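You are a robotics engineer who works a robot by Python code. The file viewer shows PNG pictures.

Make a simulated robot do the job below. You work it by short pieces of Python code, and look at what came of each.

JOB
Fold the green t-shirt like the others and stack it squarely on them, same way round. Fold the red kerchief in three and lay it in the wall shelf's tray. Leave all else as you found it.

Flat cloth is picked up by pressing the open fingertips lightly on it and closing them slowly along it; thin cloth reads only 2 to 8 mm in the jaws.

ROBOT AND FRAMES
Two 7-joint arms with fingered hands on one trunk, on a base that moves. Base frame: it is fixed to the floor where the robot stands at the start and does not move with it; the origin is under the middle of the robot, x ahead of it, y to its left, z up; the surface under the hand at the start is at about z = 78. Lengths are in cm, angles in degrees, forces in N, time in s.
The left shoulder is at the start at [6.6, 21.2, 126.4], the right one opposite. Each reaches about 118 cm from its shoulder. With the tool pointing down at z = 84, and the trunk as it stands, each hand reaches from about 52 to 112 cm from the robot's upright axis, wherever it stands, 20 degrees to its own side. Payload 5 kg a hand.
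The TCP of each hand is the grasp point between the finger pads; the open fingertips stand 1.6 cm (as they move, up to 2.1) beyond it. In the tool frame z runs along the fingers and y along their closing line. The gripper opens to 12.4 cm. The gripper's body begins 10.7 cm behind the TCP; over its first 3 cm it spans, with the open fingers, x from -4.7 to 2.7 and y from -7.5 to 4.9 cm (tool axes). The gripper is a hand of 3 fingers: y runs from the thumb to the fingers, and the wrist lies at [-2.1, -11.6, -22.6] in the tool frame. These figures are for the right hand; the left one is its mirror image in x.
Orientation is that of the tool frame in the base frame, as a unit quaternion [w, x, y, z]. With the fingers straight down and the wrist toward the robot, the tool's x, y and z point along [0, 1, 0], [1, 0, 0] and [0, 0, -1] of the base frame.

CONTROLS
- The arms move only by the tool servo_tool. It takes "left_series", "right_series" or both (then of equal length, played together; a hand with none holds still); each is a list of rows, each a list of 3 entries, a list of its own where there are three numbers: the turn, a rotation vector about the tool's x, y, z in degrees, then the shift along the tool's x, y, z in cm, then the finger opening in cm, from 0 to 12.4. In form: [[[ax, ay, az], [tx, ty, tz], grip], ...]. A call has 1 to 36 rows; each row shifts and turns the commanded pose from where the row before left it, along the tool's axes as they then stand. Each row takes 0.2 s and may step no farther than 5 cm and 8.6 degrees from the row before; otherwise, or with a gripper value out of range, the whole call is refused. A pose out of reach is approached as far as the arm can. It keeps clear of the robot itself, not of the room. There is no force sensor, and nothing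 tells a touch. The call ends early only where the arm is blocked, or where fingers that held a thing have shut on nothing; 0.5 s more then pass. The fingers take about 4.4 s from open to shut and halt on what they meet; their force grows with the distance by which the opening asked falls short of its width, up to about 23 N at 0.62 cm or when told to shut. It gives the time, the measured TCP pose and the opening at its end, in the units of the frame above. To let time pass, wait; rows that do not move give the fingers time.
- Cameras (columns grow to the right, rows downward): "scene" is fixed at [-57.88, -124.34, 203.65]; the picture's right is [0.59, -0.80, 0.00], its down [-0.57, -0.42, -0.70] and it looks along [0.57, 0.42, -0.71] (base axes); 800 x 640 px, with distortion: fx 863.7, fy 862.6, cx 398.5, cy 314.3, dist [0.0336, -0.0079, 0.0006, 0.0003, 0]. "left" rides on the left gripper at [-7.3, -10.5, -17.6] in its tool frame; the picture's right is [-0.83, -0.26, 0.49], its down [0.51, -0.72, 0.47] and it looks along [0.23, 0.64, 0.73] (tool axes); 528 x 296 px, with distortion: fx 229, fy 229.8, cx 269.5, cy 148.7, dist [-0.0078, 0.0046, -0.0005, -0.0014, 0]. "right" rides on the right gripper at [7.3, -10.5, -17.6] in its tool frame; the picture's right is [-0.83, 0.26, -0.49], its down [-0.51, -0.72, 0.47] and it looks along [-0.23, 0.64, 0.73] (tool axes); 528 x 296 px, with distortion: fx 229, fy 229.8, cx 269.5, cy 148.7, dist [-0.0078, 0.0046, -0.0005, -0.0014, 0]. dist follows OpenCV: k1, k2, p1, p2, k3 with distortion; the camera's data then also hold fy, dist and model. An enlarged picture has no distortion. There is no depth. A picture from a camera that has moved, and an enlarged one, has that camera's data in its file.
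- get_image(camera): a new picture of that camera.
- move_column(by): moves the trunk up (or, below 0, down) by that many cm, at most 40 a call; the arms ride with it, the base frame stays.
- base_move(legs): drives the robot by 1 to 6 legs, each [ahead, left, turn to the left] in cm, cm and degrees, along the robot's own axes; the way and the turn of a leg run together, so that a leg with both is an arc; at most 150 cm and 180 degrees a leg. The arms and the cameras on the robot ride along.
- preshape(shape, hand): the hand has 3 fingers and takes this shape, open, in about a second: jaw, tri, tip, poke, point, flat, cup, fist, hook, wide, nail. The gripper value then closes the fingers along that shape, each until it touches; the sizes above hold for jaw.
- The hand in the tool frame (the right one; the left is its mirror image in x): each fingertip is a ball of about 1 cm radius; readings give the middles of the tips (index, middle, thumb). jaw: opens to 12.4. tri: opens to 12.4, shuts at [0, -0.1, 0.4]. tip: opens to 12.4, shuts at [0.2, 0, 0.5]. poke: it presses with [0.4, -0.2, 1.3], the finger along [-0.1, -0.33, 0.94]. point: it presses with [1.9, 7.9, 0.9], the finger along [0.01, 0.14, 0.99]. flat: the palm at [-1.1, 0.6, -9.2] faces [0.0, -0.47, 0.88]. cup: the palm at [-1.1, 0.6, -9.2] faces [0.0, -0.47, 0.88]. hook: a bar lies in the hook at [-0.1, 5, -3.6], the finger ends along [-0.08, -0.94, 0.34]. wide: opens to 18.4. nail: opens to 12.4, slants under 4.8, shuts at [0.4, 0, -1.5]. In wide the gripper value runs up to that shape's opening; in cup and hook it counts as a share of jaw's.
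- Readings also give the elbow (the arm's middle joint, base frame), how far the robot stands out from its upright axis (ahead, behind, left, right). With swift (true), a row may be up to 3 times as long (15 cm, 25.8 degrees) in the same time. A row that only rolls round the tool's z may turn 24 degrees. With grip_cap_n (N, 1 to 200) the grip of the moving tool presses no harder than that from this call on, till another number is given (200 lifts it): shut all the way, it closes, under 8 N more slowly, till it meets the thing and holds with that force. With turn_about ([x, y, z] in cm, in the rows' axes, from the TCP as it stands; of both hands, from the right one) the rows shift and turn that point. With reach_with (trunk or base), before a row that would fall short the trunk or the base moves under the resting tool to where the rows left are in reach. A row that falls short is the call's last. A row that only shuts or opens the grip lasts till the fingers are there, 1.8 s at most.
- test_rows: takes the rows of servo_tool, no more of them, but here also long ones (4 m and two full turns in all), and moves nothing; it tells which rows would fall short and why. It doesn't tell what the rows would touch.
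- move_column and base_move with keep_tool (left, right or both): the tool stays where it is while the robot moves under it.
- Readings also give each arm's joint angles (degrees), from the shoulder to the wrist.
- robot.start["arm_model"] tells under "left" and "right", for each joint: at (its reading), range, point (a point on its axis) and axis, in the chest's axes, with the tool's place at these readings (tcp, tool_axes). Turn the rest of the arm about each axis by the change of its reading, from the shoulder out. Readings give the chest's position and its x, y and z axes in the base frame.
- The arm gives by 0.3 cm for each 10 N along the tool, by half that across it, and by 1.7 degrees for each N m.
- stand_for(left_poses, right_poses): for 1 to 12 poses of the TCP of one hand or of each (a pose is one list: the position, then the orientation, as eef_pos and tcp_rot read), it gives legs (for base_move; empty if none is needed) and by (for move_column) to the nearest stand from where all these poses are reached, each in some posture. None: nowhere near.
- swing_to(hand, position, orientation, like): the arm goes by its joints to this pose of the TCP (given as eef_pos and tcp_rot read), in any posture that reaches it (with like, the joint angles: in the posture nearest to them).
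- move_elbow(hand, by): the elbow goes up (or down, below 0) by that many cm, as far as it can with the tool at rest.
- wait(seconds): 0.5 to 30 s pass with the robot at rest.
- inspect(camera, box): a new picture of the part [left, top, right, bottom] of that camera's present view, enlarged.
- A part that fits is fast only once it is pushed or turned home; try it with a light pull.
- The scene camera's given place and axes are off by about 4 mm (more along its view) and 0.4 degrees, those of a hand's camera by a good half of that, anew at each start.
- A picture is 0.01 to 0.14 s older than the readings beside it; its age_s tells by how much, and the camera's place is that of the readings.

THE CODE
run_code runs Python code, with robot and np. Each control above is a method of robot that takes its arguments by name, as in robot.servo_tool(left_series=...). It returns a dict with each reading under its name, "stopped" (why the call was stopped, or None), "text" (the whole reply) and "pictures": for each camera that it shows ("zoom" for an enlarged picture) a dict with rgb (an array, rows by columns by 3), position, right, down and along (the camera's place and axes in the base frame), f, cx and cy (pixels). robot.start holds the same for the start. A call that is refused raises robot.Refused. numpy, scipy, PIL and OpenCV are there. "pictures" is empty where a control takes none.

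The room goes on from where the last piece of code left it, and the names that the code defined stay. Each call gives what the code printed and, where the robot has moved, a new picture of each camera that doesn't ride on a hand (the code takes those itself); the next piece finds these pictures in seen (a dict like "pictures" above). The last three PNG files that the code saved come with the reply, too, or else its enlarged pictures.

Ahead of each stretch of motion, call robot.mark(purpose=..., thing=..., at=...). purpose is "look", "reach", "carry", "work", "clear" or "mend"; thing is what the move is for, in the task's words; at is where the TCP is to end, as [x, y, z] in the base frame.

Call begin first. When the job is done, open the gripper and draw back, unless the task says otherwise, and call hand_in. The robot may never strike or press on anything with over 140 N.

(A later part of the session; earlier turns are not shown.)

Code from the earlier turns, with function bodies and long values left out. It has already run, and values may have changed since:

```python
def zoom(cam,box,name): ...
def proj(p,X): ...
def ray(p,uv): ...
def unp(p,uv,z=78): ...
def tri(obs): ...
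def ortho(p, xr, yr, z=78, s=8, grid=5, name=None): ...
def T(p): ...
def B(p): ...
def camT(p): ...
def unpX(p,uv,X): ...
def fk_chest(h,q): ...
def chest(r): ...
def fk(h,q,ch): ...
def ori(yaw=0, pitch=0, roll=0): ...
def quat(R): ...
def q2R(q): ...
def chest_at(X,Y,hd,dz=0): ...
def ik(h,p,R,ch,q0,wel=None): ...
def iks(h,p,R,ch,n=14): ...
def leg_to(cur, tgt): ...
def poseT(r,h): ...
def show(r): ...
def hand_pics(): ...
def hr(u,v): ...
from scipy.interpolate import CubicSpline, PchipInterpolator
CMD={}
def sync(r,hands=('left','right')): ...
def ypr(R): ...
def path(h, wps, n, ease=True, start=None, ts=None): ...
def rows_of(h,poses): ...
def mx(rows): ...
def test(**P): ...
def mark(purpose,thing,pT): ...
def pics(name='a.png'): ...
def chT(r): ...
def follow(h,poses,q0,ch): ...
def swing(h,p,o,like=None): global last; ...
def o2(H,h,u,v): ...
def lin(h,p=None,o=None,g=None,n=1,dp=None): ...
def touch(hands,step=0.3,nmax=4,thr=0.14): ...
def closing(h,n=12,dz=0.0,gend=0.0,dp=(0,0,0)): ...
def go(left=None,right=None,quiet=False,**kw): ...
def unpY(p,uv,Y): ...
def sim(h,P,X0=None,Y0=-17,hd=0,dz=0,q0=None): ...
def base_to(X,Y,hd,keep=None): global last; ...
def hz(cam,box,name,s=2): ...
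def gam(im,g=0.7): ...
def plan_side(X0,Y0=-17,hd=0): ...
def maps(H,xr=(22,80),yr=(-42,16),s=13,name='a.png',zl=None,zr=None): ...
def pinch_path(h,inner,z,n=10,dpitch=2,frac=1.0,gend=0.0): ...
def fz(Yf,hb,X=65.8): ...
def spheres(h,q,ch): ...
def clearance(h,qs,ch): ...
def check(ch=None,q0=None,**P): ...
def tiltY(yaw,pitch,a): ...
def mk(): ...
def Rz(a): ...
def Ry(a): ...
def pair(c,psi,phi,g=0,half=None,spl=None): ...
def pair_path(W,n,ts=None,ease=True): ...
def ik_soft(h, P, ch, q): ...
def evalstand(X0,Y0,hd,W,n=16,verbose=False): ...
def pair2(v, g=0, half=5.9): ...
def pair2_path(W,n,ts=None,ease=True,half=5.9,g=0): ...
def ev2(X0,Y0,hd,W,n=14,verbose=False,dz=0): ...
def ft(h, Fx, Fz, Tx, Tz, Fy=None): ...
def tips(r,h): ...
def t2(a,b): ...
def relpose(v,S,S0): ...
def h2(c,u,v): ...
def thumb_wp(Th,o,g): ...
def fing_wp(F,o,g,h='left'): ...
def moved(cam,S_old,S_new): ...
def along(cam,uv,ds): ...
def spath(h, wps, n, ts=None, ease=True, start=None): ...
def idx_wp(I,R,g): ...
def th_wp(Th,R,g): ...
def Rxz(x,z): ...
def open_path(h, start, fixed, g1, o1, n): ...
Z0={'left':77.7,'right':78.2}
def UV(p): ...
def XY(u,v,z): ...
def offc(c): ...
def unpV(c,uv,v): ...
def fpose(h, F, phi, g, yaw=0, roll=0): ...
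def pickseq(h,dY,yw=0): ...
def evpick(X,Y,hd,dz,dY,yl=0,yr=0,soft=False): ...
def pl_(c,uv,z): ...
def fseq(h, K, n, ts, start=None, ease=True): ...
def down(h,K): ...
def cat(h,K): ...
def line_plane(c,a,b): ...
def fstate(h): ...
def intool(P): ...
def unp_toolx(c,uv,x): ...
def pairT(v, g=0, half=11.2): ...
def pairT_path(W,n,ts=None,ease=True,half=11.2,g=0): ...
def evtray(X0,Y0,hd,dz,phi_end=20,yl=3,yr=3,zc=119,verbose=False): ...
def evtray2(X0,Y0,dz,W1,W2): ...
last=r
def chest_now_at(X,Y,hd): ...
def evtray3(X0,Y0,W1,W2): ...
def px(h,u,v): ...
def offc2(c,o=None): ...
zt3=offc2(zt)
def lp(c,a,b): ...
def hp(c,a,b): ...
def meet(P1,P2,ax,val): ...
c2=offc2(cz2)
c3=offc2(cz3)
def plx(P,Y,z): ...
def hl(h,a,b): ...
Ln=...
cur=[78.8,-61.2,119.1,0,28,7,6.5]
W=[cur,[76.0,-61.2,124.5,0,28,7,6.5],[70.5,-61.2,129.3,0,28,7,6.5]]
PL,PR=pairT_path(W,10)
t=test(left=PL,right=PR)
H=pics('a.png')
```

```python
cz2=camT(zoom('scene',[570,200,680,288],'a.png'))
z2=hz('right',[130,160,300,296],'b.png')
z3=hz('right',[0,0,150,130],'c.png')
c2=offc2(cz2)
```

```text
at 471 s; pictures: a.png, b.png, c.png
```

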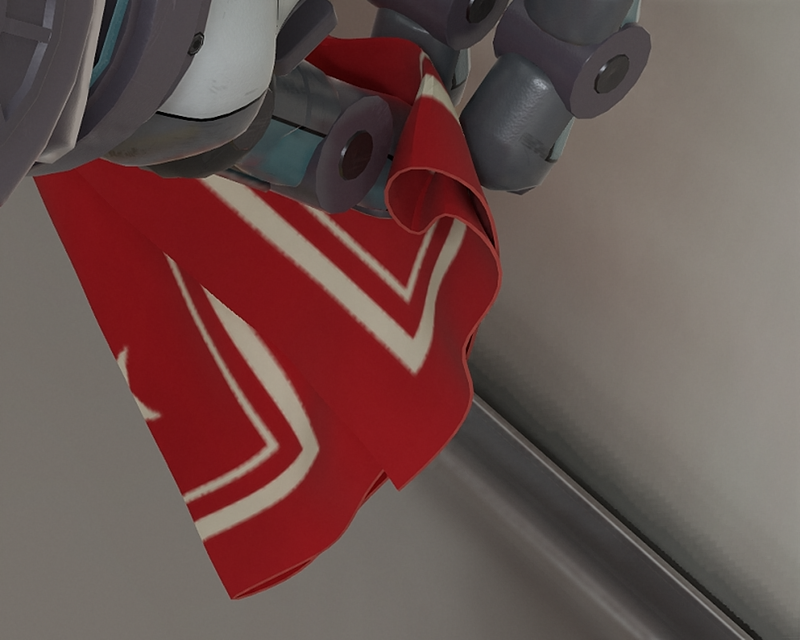

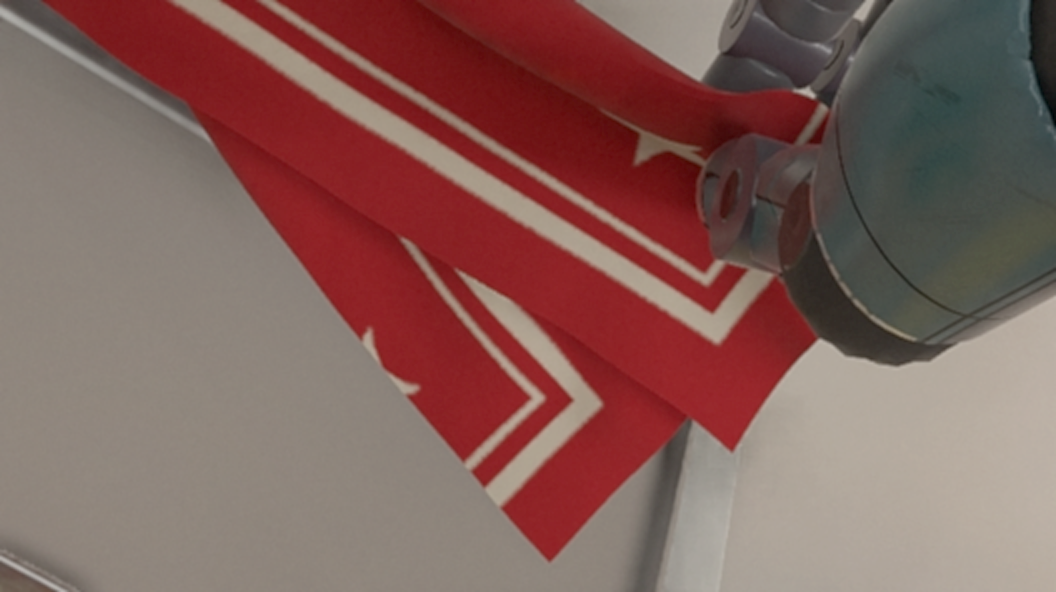

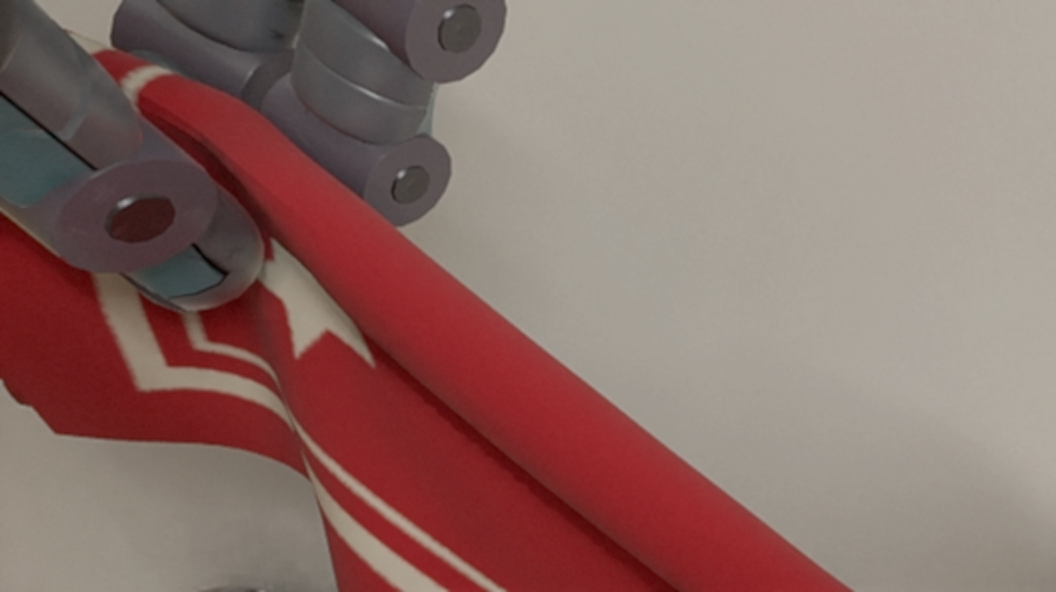

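```python
pR=poseT(last,'right')[0]; pL=poseT(last,'left')[0]
pts={}
for nm,a,b in [('fold corner',(551,561),(233,598)),('flap stripe corner',(602,404),(319,449)),('flap stripe at fold',(497,506),(203,541)),('bottom corner',(734,451),(399,490)),('bottom stripe corner',(722,345),(417,374)),('flap star tip',(418,388),(159,416))]:
    X,res=tri([h2(z2,*a),(c2,b)]); pts[nm]=X; print(nm,X,res,'rel',(X-pR).round(1))
print('flap stripe len',np.linalg.norm(pts['flap stripe corner']-pts['flap stripe at fold']))
for nm,a,b in [('L stripe corner',px('left',567,446),h2(z3,135,388)),('L corner',px('left',570,477),h2(z3,55,433)),('L star',px('left',582,380),h2(z3,305,305)),('cross',px('left',845,405),px('right',283,965))]:
    X,res=tri([a,b]); print(nm,X,res,'rel',(X-pL).round(1))
```

```text
fold corner [ 67.56 -73.49 119.63] [0. 0.] rel [-3.  -1.  -9.9]
flap stripe corner [ 69.74 -72.77 122.02] [0.01 0.01] rel [-0.8 -0.3 -7.5]
flap stripe at fold [ 68.09 -71.89 119.61] [0. 0.] rel [-2.5  0.6 -9.9]
bottom corner [ 69.02 -75.61 123.51] [0.02 0.02] rel [-1.5 -3.1 -6. ]
bottom stripe corner [ 70.27 -74.24 124.82] [0. 0.] rel [-0.3 -1.7 -4.7]
flap star tip [ 69.18 -69.   120.21] [0.03 0.03] rel [-1.4  3.5 -9.3]
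flap stripe len 3.05040980853392
L stripe corner [ 70.09 -49.94 126.11] [0.21 0.21] rel [-0.4  0.2 -3. ]
L corner [ 69.48 -49.34 124.82] [0.2 0.2] rel [-1.1  0.8 -4.3]
L star [ 69.19 -53.08 129.89] [0.34 0.34] rel [-1.3 -3.   0.8]
cross [ 70.34 -61.62 122.45] [0.34 0.34] rel [ -0.2 -11.5  -6.7]
at 471 s; pictures: none, as the robot has not moved
```

```python
Z0['left']=109.45; Z0['right']=110.1
def two(W,n,ts=None,ease=True,span=22.36,yl=7,yr=6.5):
    # W rows: XL,zL,phiL,XR,zR,phiR,Ymid ; keeps the distance between the pinches
    c=[CMD['left']['p'][0],CMD['left']['p'][2],ypr(CMD['left']['R'])[1],CMD['right']['p'][0],CMD['right']['p'][2],ypr(CMD['right']['R'])[1],(CMD['left']['p'][1]+CMD['right']['p'][1])/2]
    V=np.array([c]+W,float)
    if ts is None:
        D=np.diff(V,axis=0); d=np.maximum.reduce([np.hypot(D[:,0],D[:,1]),np.hypot(D[:,3],D[:,4]),0.2*np.abs(D[:,2]),0.2*np.abs(D[:,5])])+1e-3; s=np.r_[0,np.cumsum(d)]/d.sum()
    else: s=np.r_[0,ts]
    t=np.arange(1,n+1)/n
    if ease: t=0.45*t+0.55*(0.5-0.5*np.cos(np.pi*t))
    L=[];R=[]
    for v in PchipInterpolator(s,V)(np.clip(t,0,1)):
        dy=np.sqrt(span**2-(v[0]-v[3])**2-(v[1]-v[4]+0.5)**2)
        L.append(dict(p=np.array([v[0],v[6]+dy/2,v[1]]),R=ori(yl,v[2]),g=0)); R.append(dict(p=np.array([v[3],v[6]-dy/2,v[4]]),R=ori(yr,v[5]),g=0))
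    return L,R
W=[[77.5,121,38,77.5,124,38,-61.2],[79.2,116.3,42,79.2,120.3,42,-61.2],[77.4,114.4,33,77,118.6,33,-61.2],[75.0,113.1,20,74.5,116.2,24,-61.2],[73.7,111.35,5,73.3,114.0,18,-61.2]]
PL,PR=two(W,24,ts=[0.25,0.42,0.6,0.8,1])
check(left=PL,right=PR); t=test(left=PL,right=PR)
if 'every row is in reach' in t['text']:
    mark('mend','red kerchief',PL[-1]['p'])
    r=go(left=PL,right=PR)
print(tips(last,'left').round(2))
H=pics('a.png')
cz=camT(zoom('scene',[490,170,730,374],'b.png'))
cz3=camT(zoom('scene',[505,180,595,252],'c.png'))
```

```text
left err 0.0 margin 27 q [ 60.  13. -28.  82.  12. -88.  30.] elbow [ 26. -32. 111.] {'tray': (3.1, 'hand', 23), 'wall': (3.0, 'hand', 9)}
right err 0.0 margin 35 q [ 54.  14. -23.  92.  14. -76.  19.] elbow [ 23. -93. 107.] {'tray': (4.6, 'hand', 23), 'wall': (2.9, 'hand', 10)}
arm-arm (1.9, 'cam', 'cam', 0)
{'left_series': (24, (np.float64(1.73), np.float64(3.5))), 'right_series': (24, (np.float64(1.41), np.float64(3.55)))}
every row is in reach
left fingertips at the last pose, as now bent (base frame): [[47.7, -77.5, 111.0], [48.1, -75.0, 111.1], [46.3, -76.1, 111.2]]
right fingertips at the last pose, as now bent (base frame): [[38.5, -95.7, 113.9], [37.6, -98.1, 114.0], [36.5, -96.0, 113.8]]
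t 476.4 stopped None
left T [ 73.74 -50.22 111.49] ypr [6.9 5.3 0.1] grip 0.58 elbow [ 26. -32. 111.] q [60.2, 12.3, -27.7, 82.3, 11.4, -87.7, 30.2]
right T [ 73.26 -72.43 113.93] ypr [ 6.5 18.   0. ] grip 0.91 elbow [ 23. -93. 107.] q [54.1, 13.8, -23.5, 91.4, 14.0, -75.8, 18.9]
base T [-14.1 -62.4] 0.5 chest z 137.73
 err left [ 0.04 -0.14  0.14] 0.35 grip 0.58 tips [[-0.93, 1.44, 0.45], [1.53, 0.97, 0.36], [-0.07, -0.27, 0.14]]
 err right [-0.04 -0.1  -0.07] 0.05 grip 0.91 tips [[0.86, 1.2, 0.44], [-1.58, 1.12, 0.34], [0.07, -0.66, 0.07]]
EXTRA ["left joints allow a turn about the tool's z of: [120.0, -70.0]", "right joints allow a turn about the tool's z of: [70.0, -190.0]"]
[[ 75.31 -50.96 111.17]
 [ 74.55 -48.58 111.22]
 [ 73.49 -50.31 111.33]]
at 479 s; pictures: scene, a.png, b.png, c.png
```

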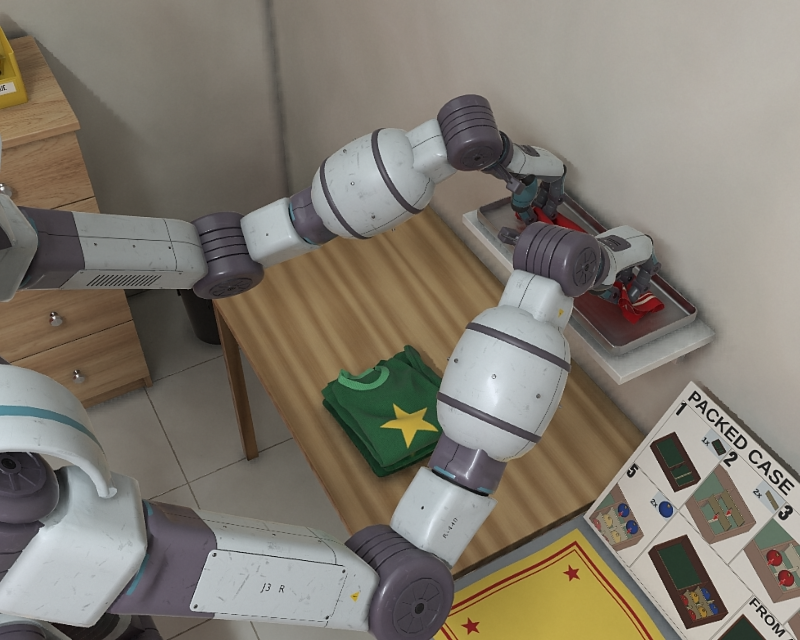

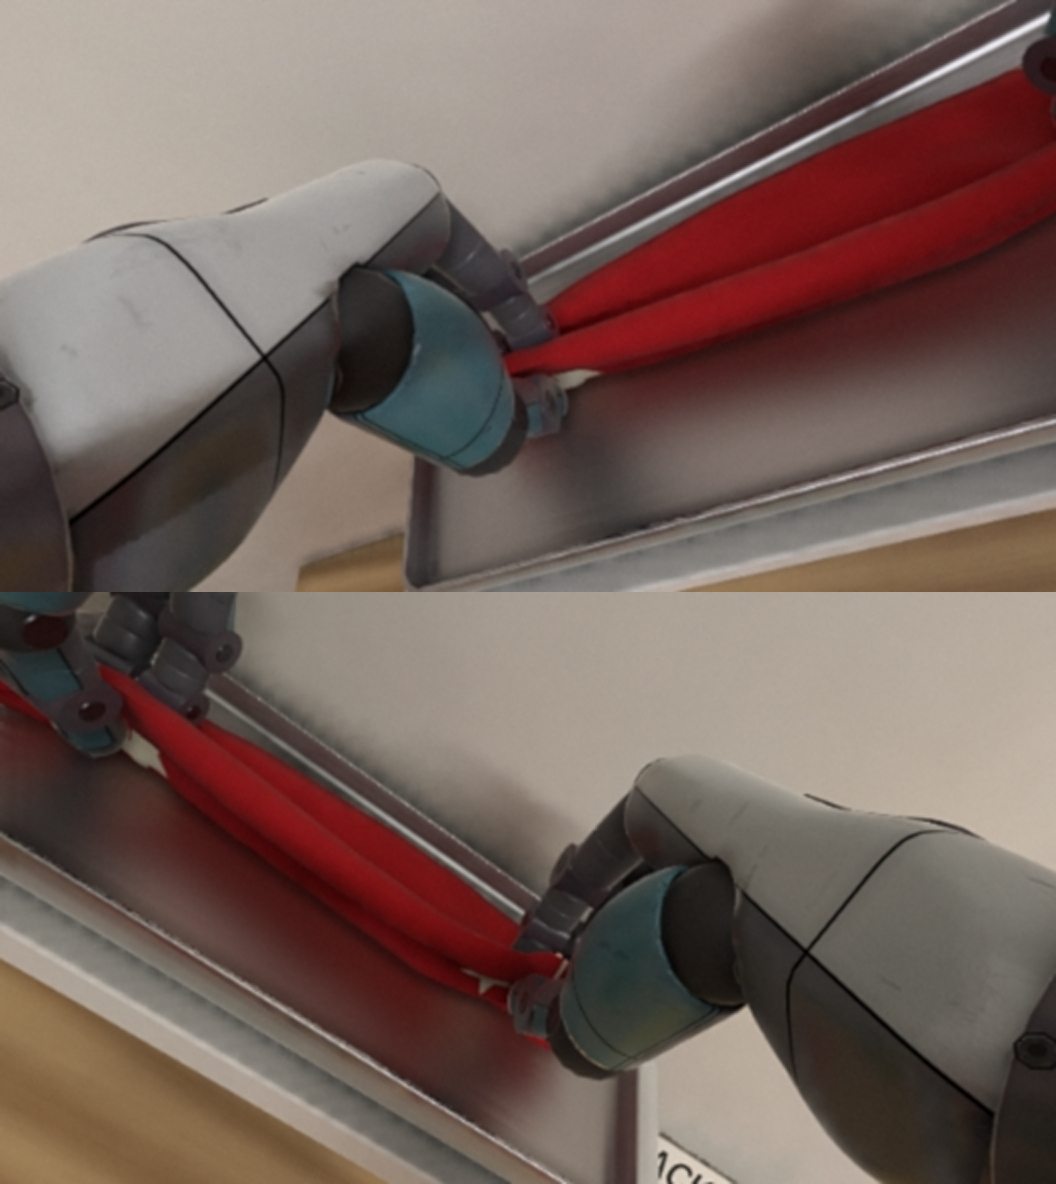

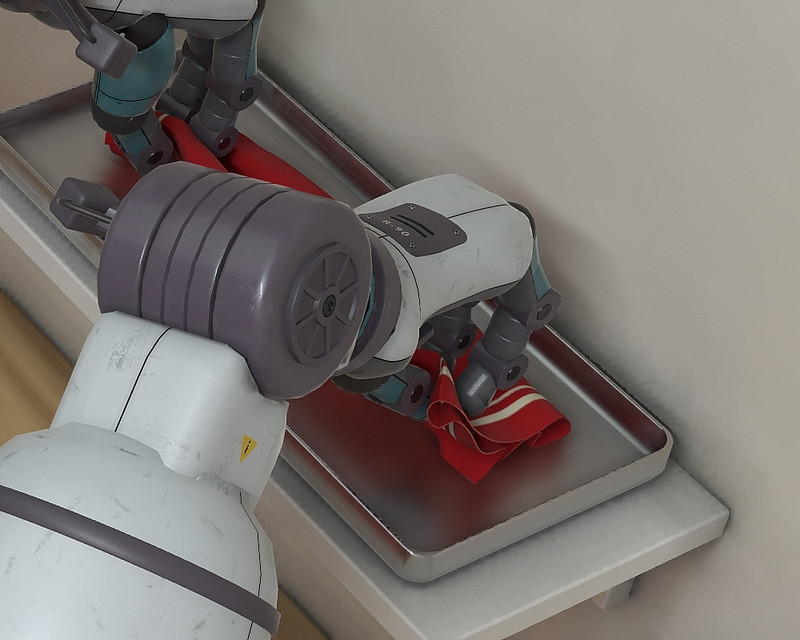

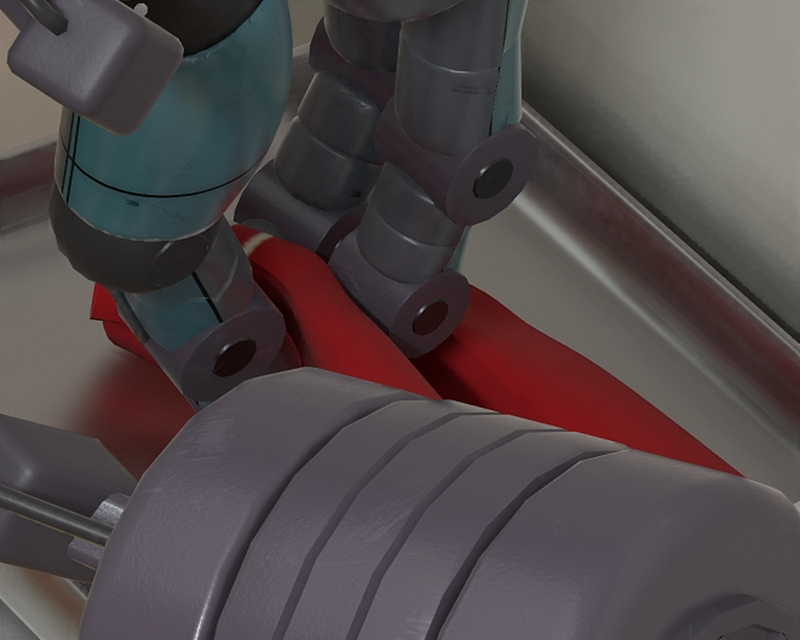

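```python
c=CMD['left']; F0=c['p']+c['R']@np.array([0.4,1.2,0.42]); print(F0)
rows=[]
for i in (1,2):
    R_=ori(7,5-2.5*i); rows.append(dict(p=F0+[0,0,-0.2*i]-R_@np.array([0.4,1.2,0.42]),R=R_,g=0))
for i in range(1,6):
    g=2.1*i/5; R_=ori(7,0-0.5*i); yy=max(1.2,g/2+1.05)
    rows.append(dict(p=F0+[0,0,-0.42]-R_@np.array([0.4,yy,0.45]),R=R_,g=g))
rows+=[dict(rows[-1])]
check(left=rows)
mark('mend','red kerchief',rows[-1]['p'])
r=go(left=rows)
print(tips(last,'left').round(2))
H=pics('a.png')
cz3=camT(zoom('scene',[500,180,590,252],'c.png'))
z3=hz('right',[0,0,150,130],'b.png')
```

```text
[ 74.87410788 -49.52643384 111.03618512]
left err 0.0 margin 22 q [ 63.  11. -27.  78.  15. -93.  29.] elbow [ 27. -33. 113.] {'shelf': (4.6, 'hand', 7), 'tray': (2.7, 'hand', 7), 'wall': (3.5, 'hand', 2)}
arm-arm (4.6, 'cam', 'cam', 0)
t 481.8 stopped None
left T [ 72.93 -50.33 111.59] ypr [ 7.1 -1.6 -0.2] grip 2.38 elbow [ 27. -32. 113.] q [63.4, 12.4, -28.7, 78.6, 16.5, -92.6, 30.2]
right T [ 73.2  -72.47 114.03] ypr [ 6.5 18.  -0.1] grip 0.91 elbow [ 23. -93. 107.] q [54.2, 13.8, -23.5, 91.5, 14.0, -75.8, 18.9]
base T [-14.1 -62.4] 0.5 chest z 137.7
 err left [ 0.07 -0.15  0.43] 0.93 grip 2.38 tips [[-0.82, 2.16, 0.49], [1.58, 2.22, 0.49], [0.02, -2.18, 0.31]]
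EXTRA ["left joints allow a turn about the tool's z of: [110.0, -60.0]"]
[[ 75.16 -50.88 111.04]
 [ 74.93 -48.49 111.03]
 [ 70.76 -50.58 111.34]]
at 484 s; pictures: scene, a.png, c.png, b.png
```

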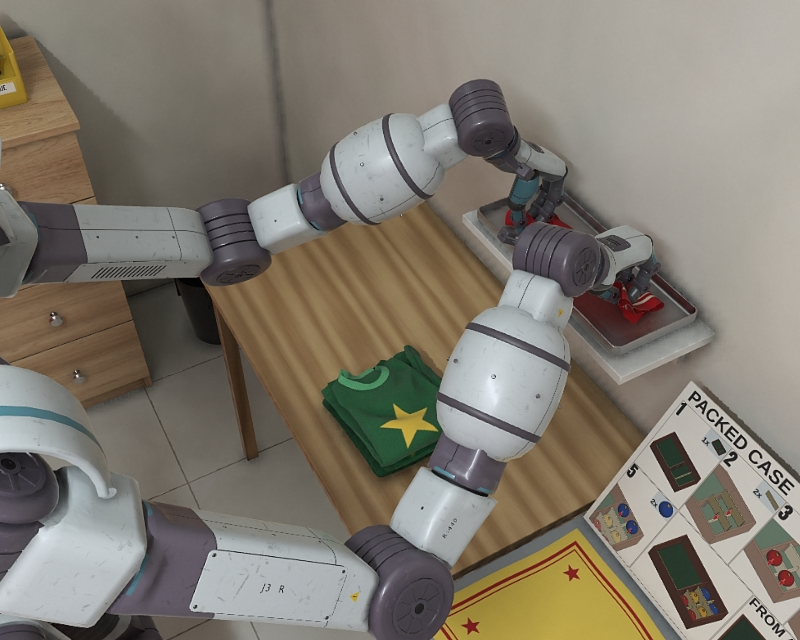

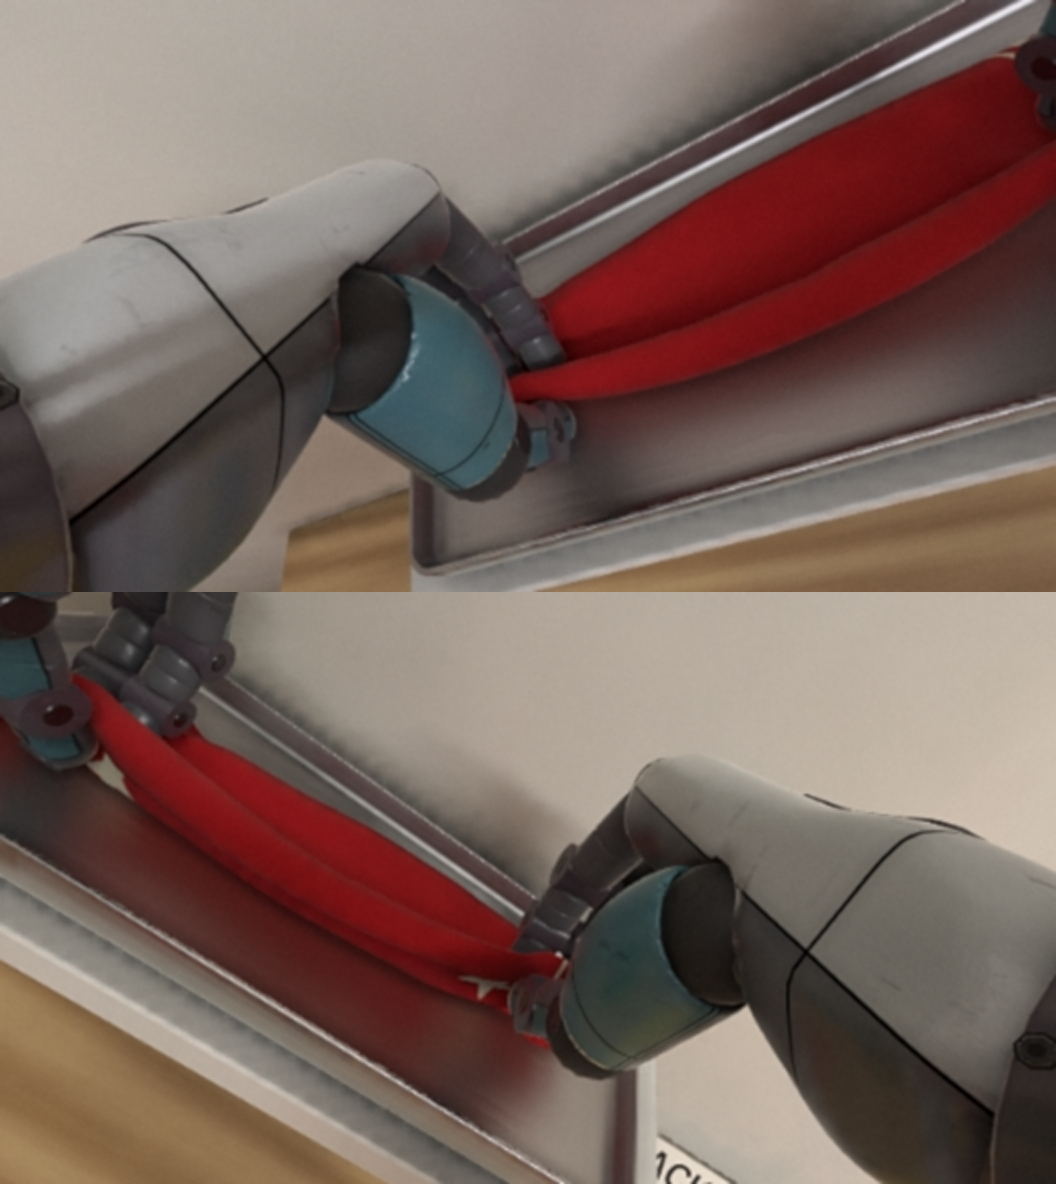

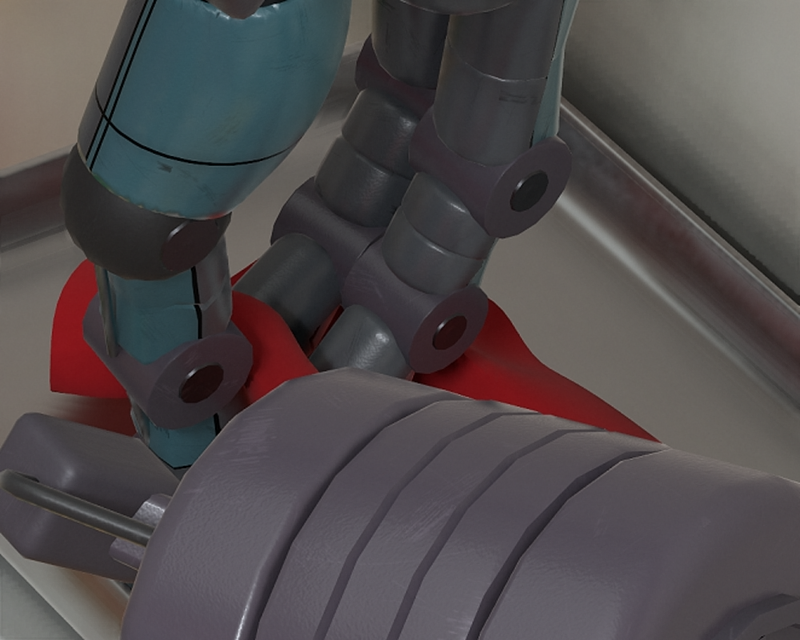

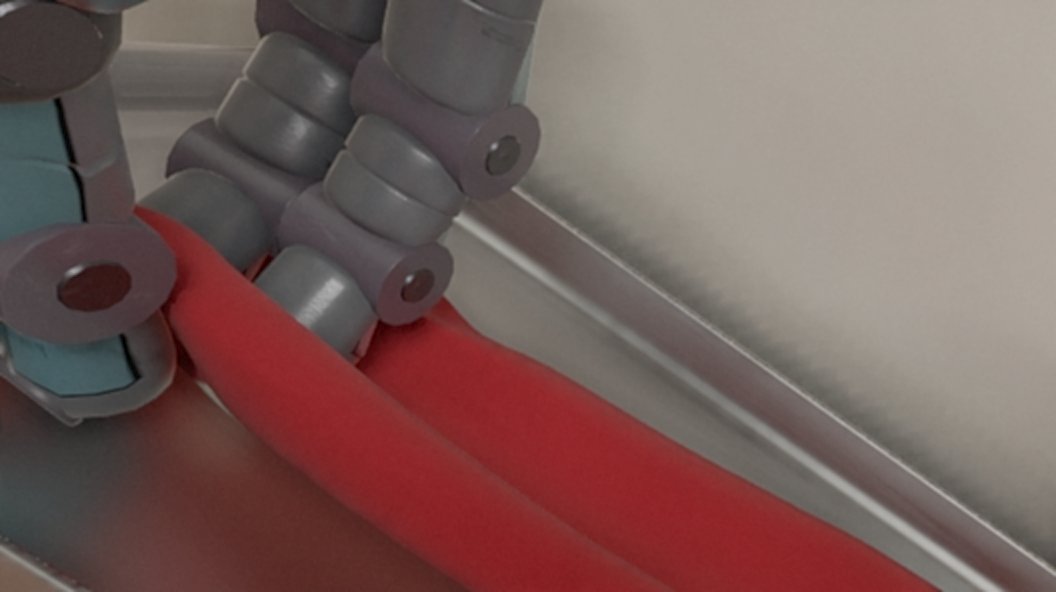

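```python
z4=hz('left',[235,155,335,240],'a.png')
c3=offc2(cz3)
print(H['left']['position'],H['right']['position'])
# left camera: near and far outline of the standing fold beside the thumb; right camera: its top outline
Pn=hl('left',(525,401),(600,398)); Pf=hl('left',(525,373),(600,355)); Pt=hp(z3,(160,215),(340,350))
for Y in (-50.5,-52,-54): print(Y,meet(Pn,Pt,1,Y),meet(Pf,Pt,1,Y))
print('scene top',meet(line_plane(c3,(240,294),(305,352)),Pf,1,-51),meet(line_plane(c3,(240,294),(305,352)),Pn,1,-51))
print('corner',[unp(c3,(52,390),z).round(1) for z in (110.5,111.5,112.5)])
```

```text
[ 63.96238397 -58.69910934 129.3       ] [ 57.11410885 -66.86033032 127.57      ]
-50.5 [ 71.28 -50.5  115.17] [ 73.08 -50.5  113.4 ]
-52 [ 70.61 -52.   115.68] [ 72.72 -52.   113.6 ]
-54 [ 69.72 -54.   116.36] [ 72.24 -54.   113.88]
scene top [ 73.64 -51.   112.05] [ 71.18 -51.   114.97]
corner [array([ 70. , -47.2, 110.5]), array([ 69.3, -48.2, 111.5]), array([ 68.5, -49.2, 112.5])]
at 484 s; pictures: a.png
```

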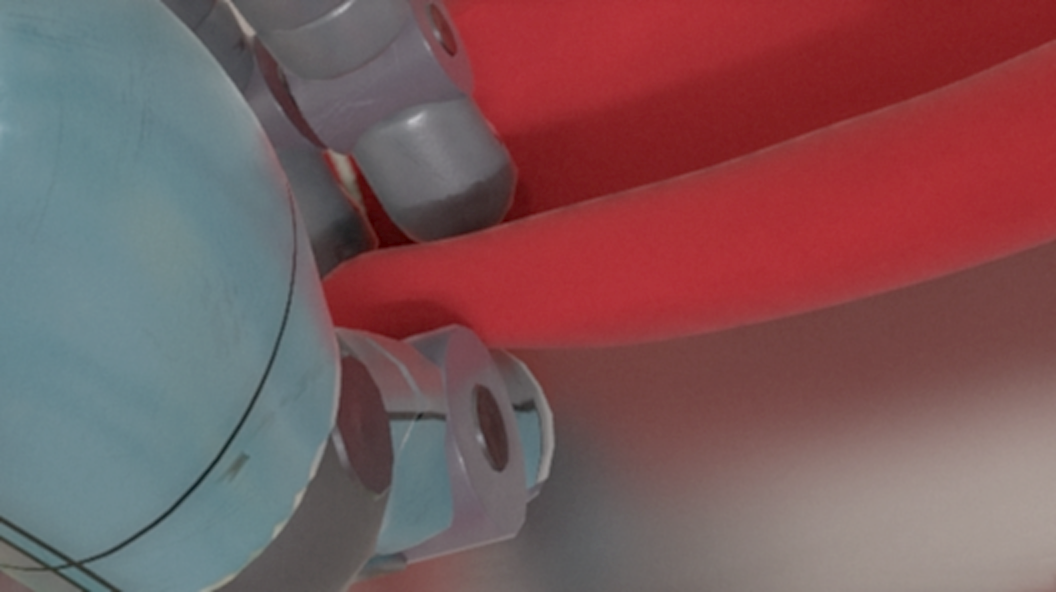

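```python
c=CMD['left']; pt=np.array([72.55,-50.25,112.55])
rows=spath('left',[(pt+[0.2,0,-0.1],(7,0,0),2.1),(pt,(7,2,0),0)],8,ts=[0.3,1],ease=False); rows+=[dict(rows[-1])]*2
mark('mend','red kerchief',pt)
r=go(left=rows)
print(tips(last,'left').round(2))
H=pics('a.png')
cz3=camT(zoom('scene',[500,180,590,252],'c.png'))
z3=hz('right',[0,0,150,130],'b.png')
```

```text
t 486.3 stopped None
left T [ 72.67 -50.39 112.57] ypr [7.1 2.  0.1] grip 0.0 elbow [ 26. -32. 112.] q [62.3, 13.2, -29.0, 82.3, 14.7, -91.7, 31.2]
right T [ 73.34 -72.44 114.  ] ypr [ 6.5 18.  -0.1] grip 0.83 elbow [ 23. -93. 107.] q [54.3, 13.8, -23.5, 91.5, 14.0, -75.9, 18.9]
base T [-14.1 -62.4] 0.5 chest z 137.68
 err left [ 0.12 -0.14  0.02] 0.09 grip 0.0 tips [[-0.88, 0.77, 0.68], [1.63, 0.36, 0.61], [-0.03, -1.05, 0.49]]
EXTRA ["left joints allow a turn about the tool's z of: [120.0, -60.0]"]
[[ 73.57 -51.16 111.92]
 [ 72.85 -48.72 111.98]
 [ 71.65 -50.54 112.04]]
at 489 s; pictures: scene, a.png, c.png, b.png
```

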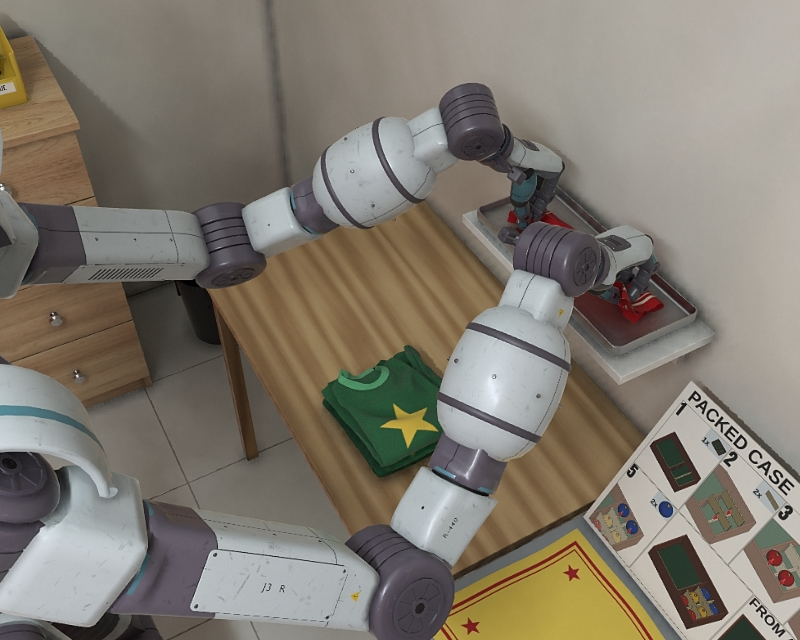

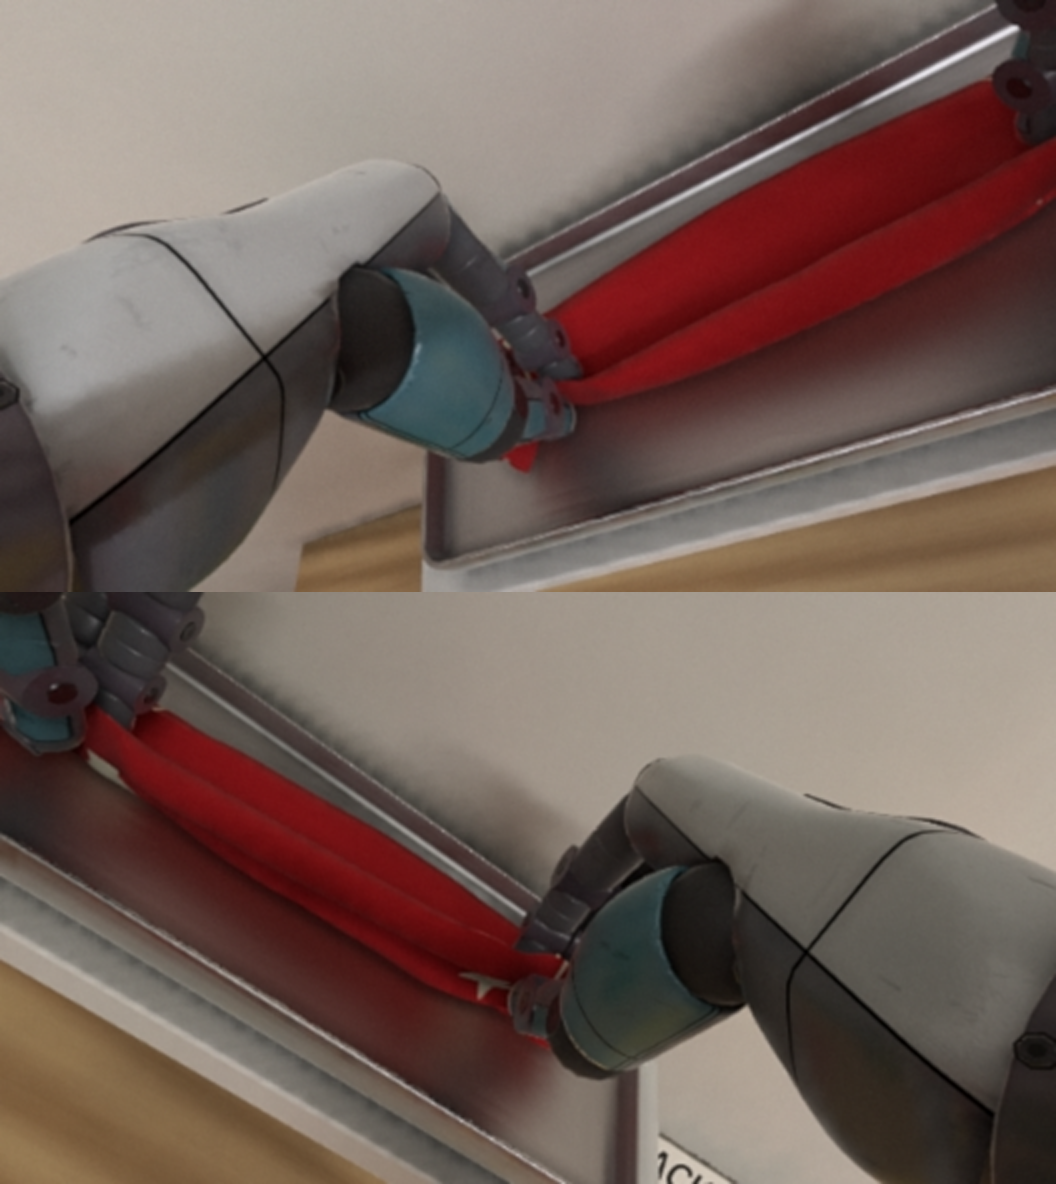

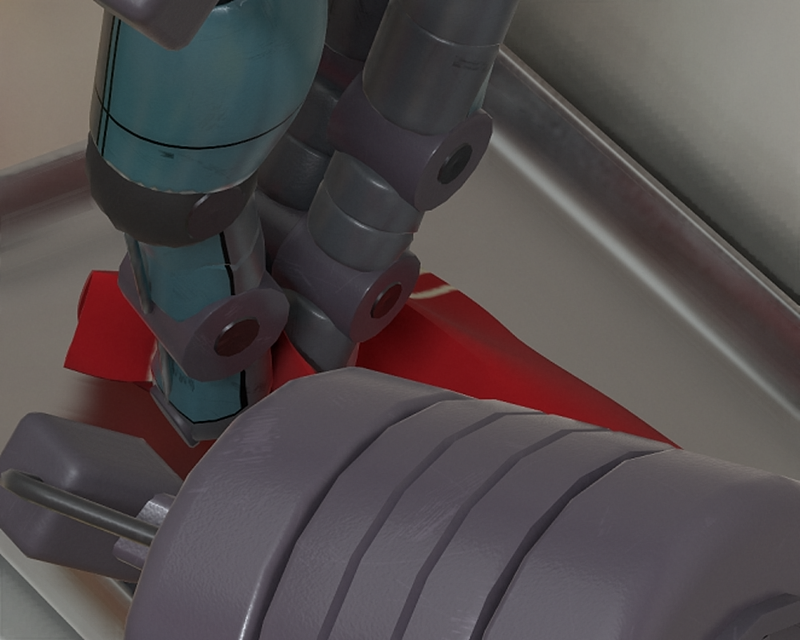

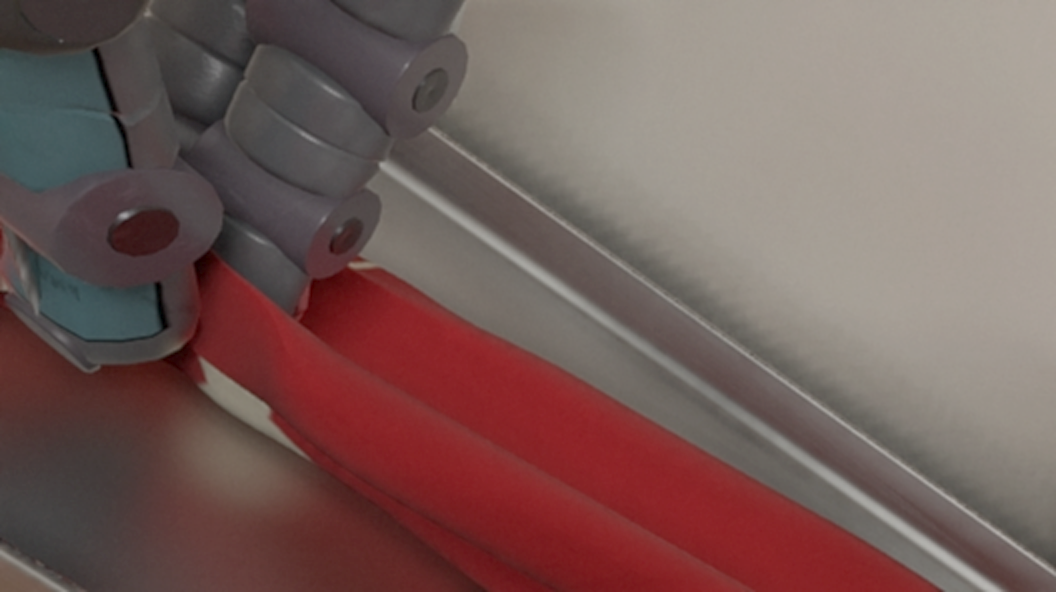

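```python
Z0['left']=109.75
W=[[72.6,117.5,8,72.8,117.2,14,-61.35]]
PL,PR=two(W,6,span=22.2)
check(left=PL,right=PR)
mark('mend','red kerchief',[70.5,-50.2,130.5])
r=go(left=PL,right=PR)
H=pics('a.png')
cz=camT(zoom('scene',[490,150,730,374],'b.png'))
```

```text
left err 0.0 margin 23 q [ 63.  14. -29.  87.  13. -91.  32.] elbow [ 27. -31. 113.] {'wall': (4.9, 'hand', 0)}
right err 0.0 margin 32 q [ 58.  13. -23.  90.  16. -83.  18.] elbow [ 25. -93. 110.] {}
arm-arm (2.6, 'cam', 'cam', 5)
t 491.5 stopped None
left T [ 72.68 -50.36 117.44] ypr [7.  7.8 0.2] grip 0.0 elbow [ 27. -31. 113.] q [63.3, 13.8, -28.9, 86.7, 12.6, -91.6, 31.8]
right T [ 72.84 -72.53 117.06] ypr [ 6.6 13.8 -0.1] grip 0.83 elbow [ 25. -93. 110.] q [58.3, 13.2, -23.1, 90.3, 16.5, -82.7, 18.1]
base T [-14.1 -62.4] 0.5 chest z 137.67
 err left [ 0.08 -0.1  -0.06] 0.26 grip 0.0 tips [[-0.43, 0.79, 0.49], [1.63, 0.36, 0.61], [0.13, -0.91, 0.45]]
 err right [ 0.04 -0.09 -0.14] 0.25 grip 0.83 tips [[0.76, 1.19, 0.38], [-1.49, 1.1, 0.36], [-0.04, -0.58, 0.1]]
EXTRA ["left joints allow a turn about the tool's z of: [140.0, -70.0]", "right joints allow a turn about the tool's z of: [50.0, -150.0]"]
at 494 s; pictures: scene, a.png, b.png
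```

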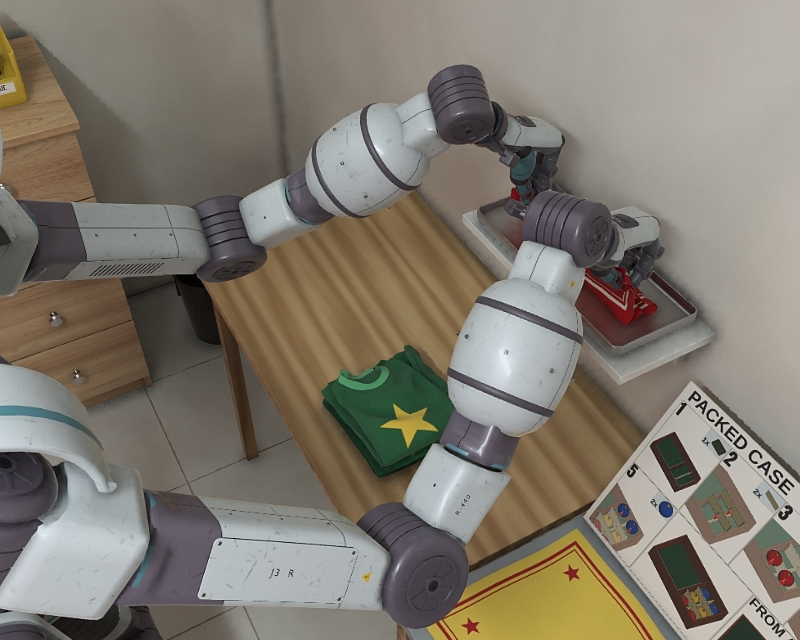

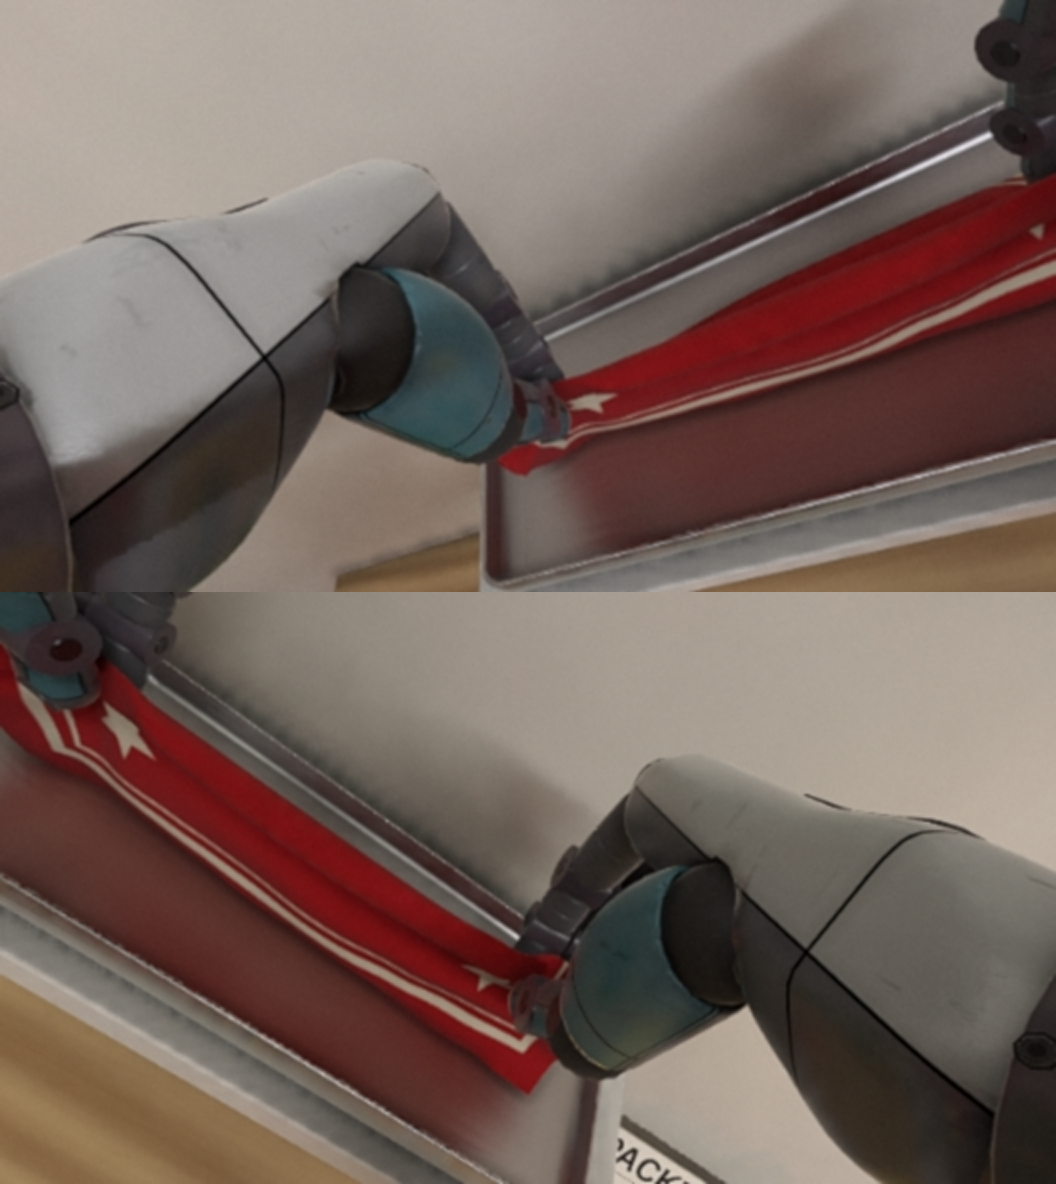

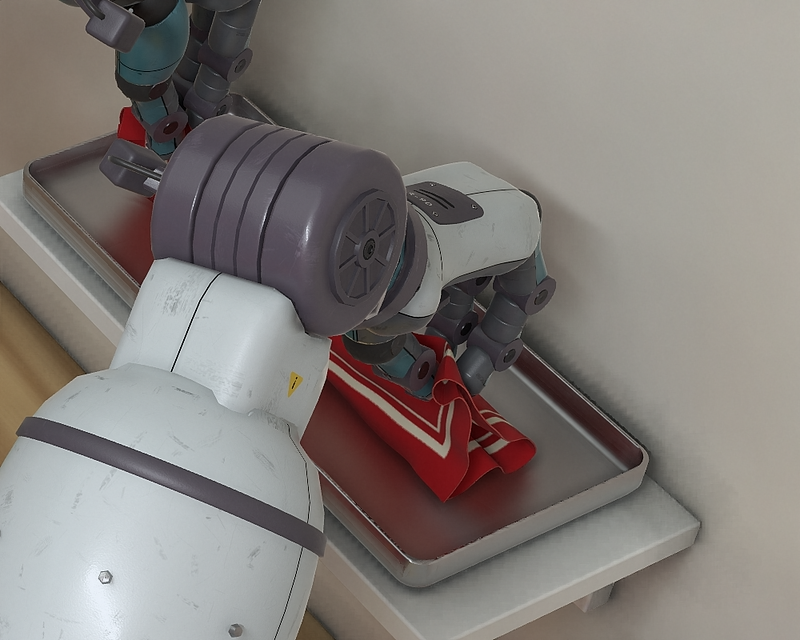

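```python
W=[[72.0,124,12,72.0,123.2,14,-61.35],[70.8,130.6,14,70.8,129.5,14,-61.35]]
PL,PR=two(W,10,span=22.2)
check(left=PL,right=PR)
r=go(left=PL,right=PR)
H=pics('a.png')
cz=camT(zoom('scene',[480,110,730,370],'b.png'))
```

```text
left err 0.0 margin 17 q [ 70.  14. -28.  92.  13. -98.  31.] elbow [ 30. -31. 118.] {}
right err 0.0 margin 21 q [ 67.  12. -22.  93.  19. -94.  18.] elbow [ 29. -92. 116.] {}
arm-arm (1.8, 'cam', 'cam', 9)
t 499.9 stopped None
left T [ 70.82 -50.46 130.54] ypr [ 7.1 13.8  0.1] grip 0.0 elbow [ 30. -31. 118.] q [70.4, 13.9, -27.8, 92.0, 12.8, -98.2, 31.3]
right T [ 70.8  -72.54 129.4 ] ypr [ 6.6 13.8  0. ] grip 0.83 elbow [ 29. -92. 116.] q [67.2, 12.3, -21.4, 92.3, 19.0, -93.7, 17.9]
base T [-14.1 -62.4] 0.5 chest z 137.67
 err left [ 0.02 -0.18 -0.06] 0.26 grip 0.0 tips [[-0.43, 0.79, 0.49], [1.63, 0.36, 0.61], [0.13, -0.91, 0.45]]
 err right [ 0.   -0.12 -0.1 ] 0.23 grip 0.83 tips [[0.76, 1.19, 0.38], [-1.49, 1.1, 0.36], [-0.04, -0.58, 0.1]]
EXTRA ["left joints allow a turn about the tool's z of: [150.0, -40.0]", "right joints allow a turn about the tool's z of: [50.0, -150.0]"]
at 501 s; pictures: scene, a.png, b.png
```

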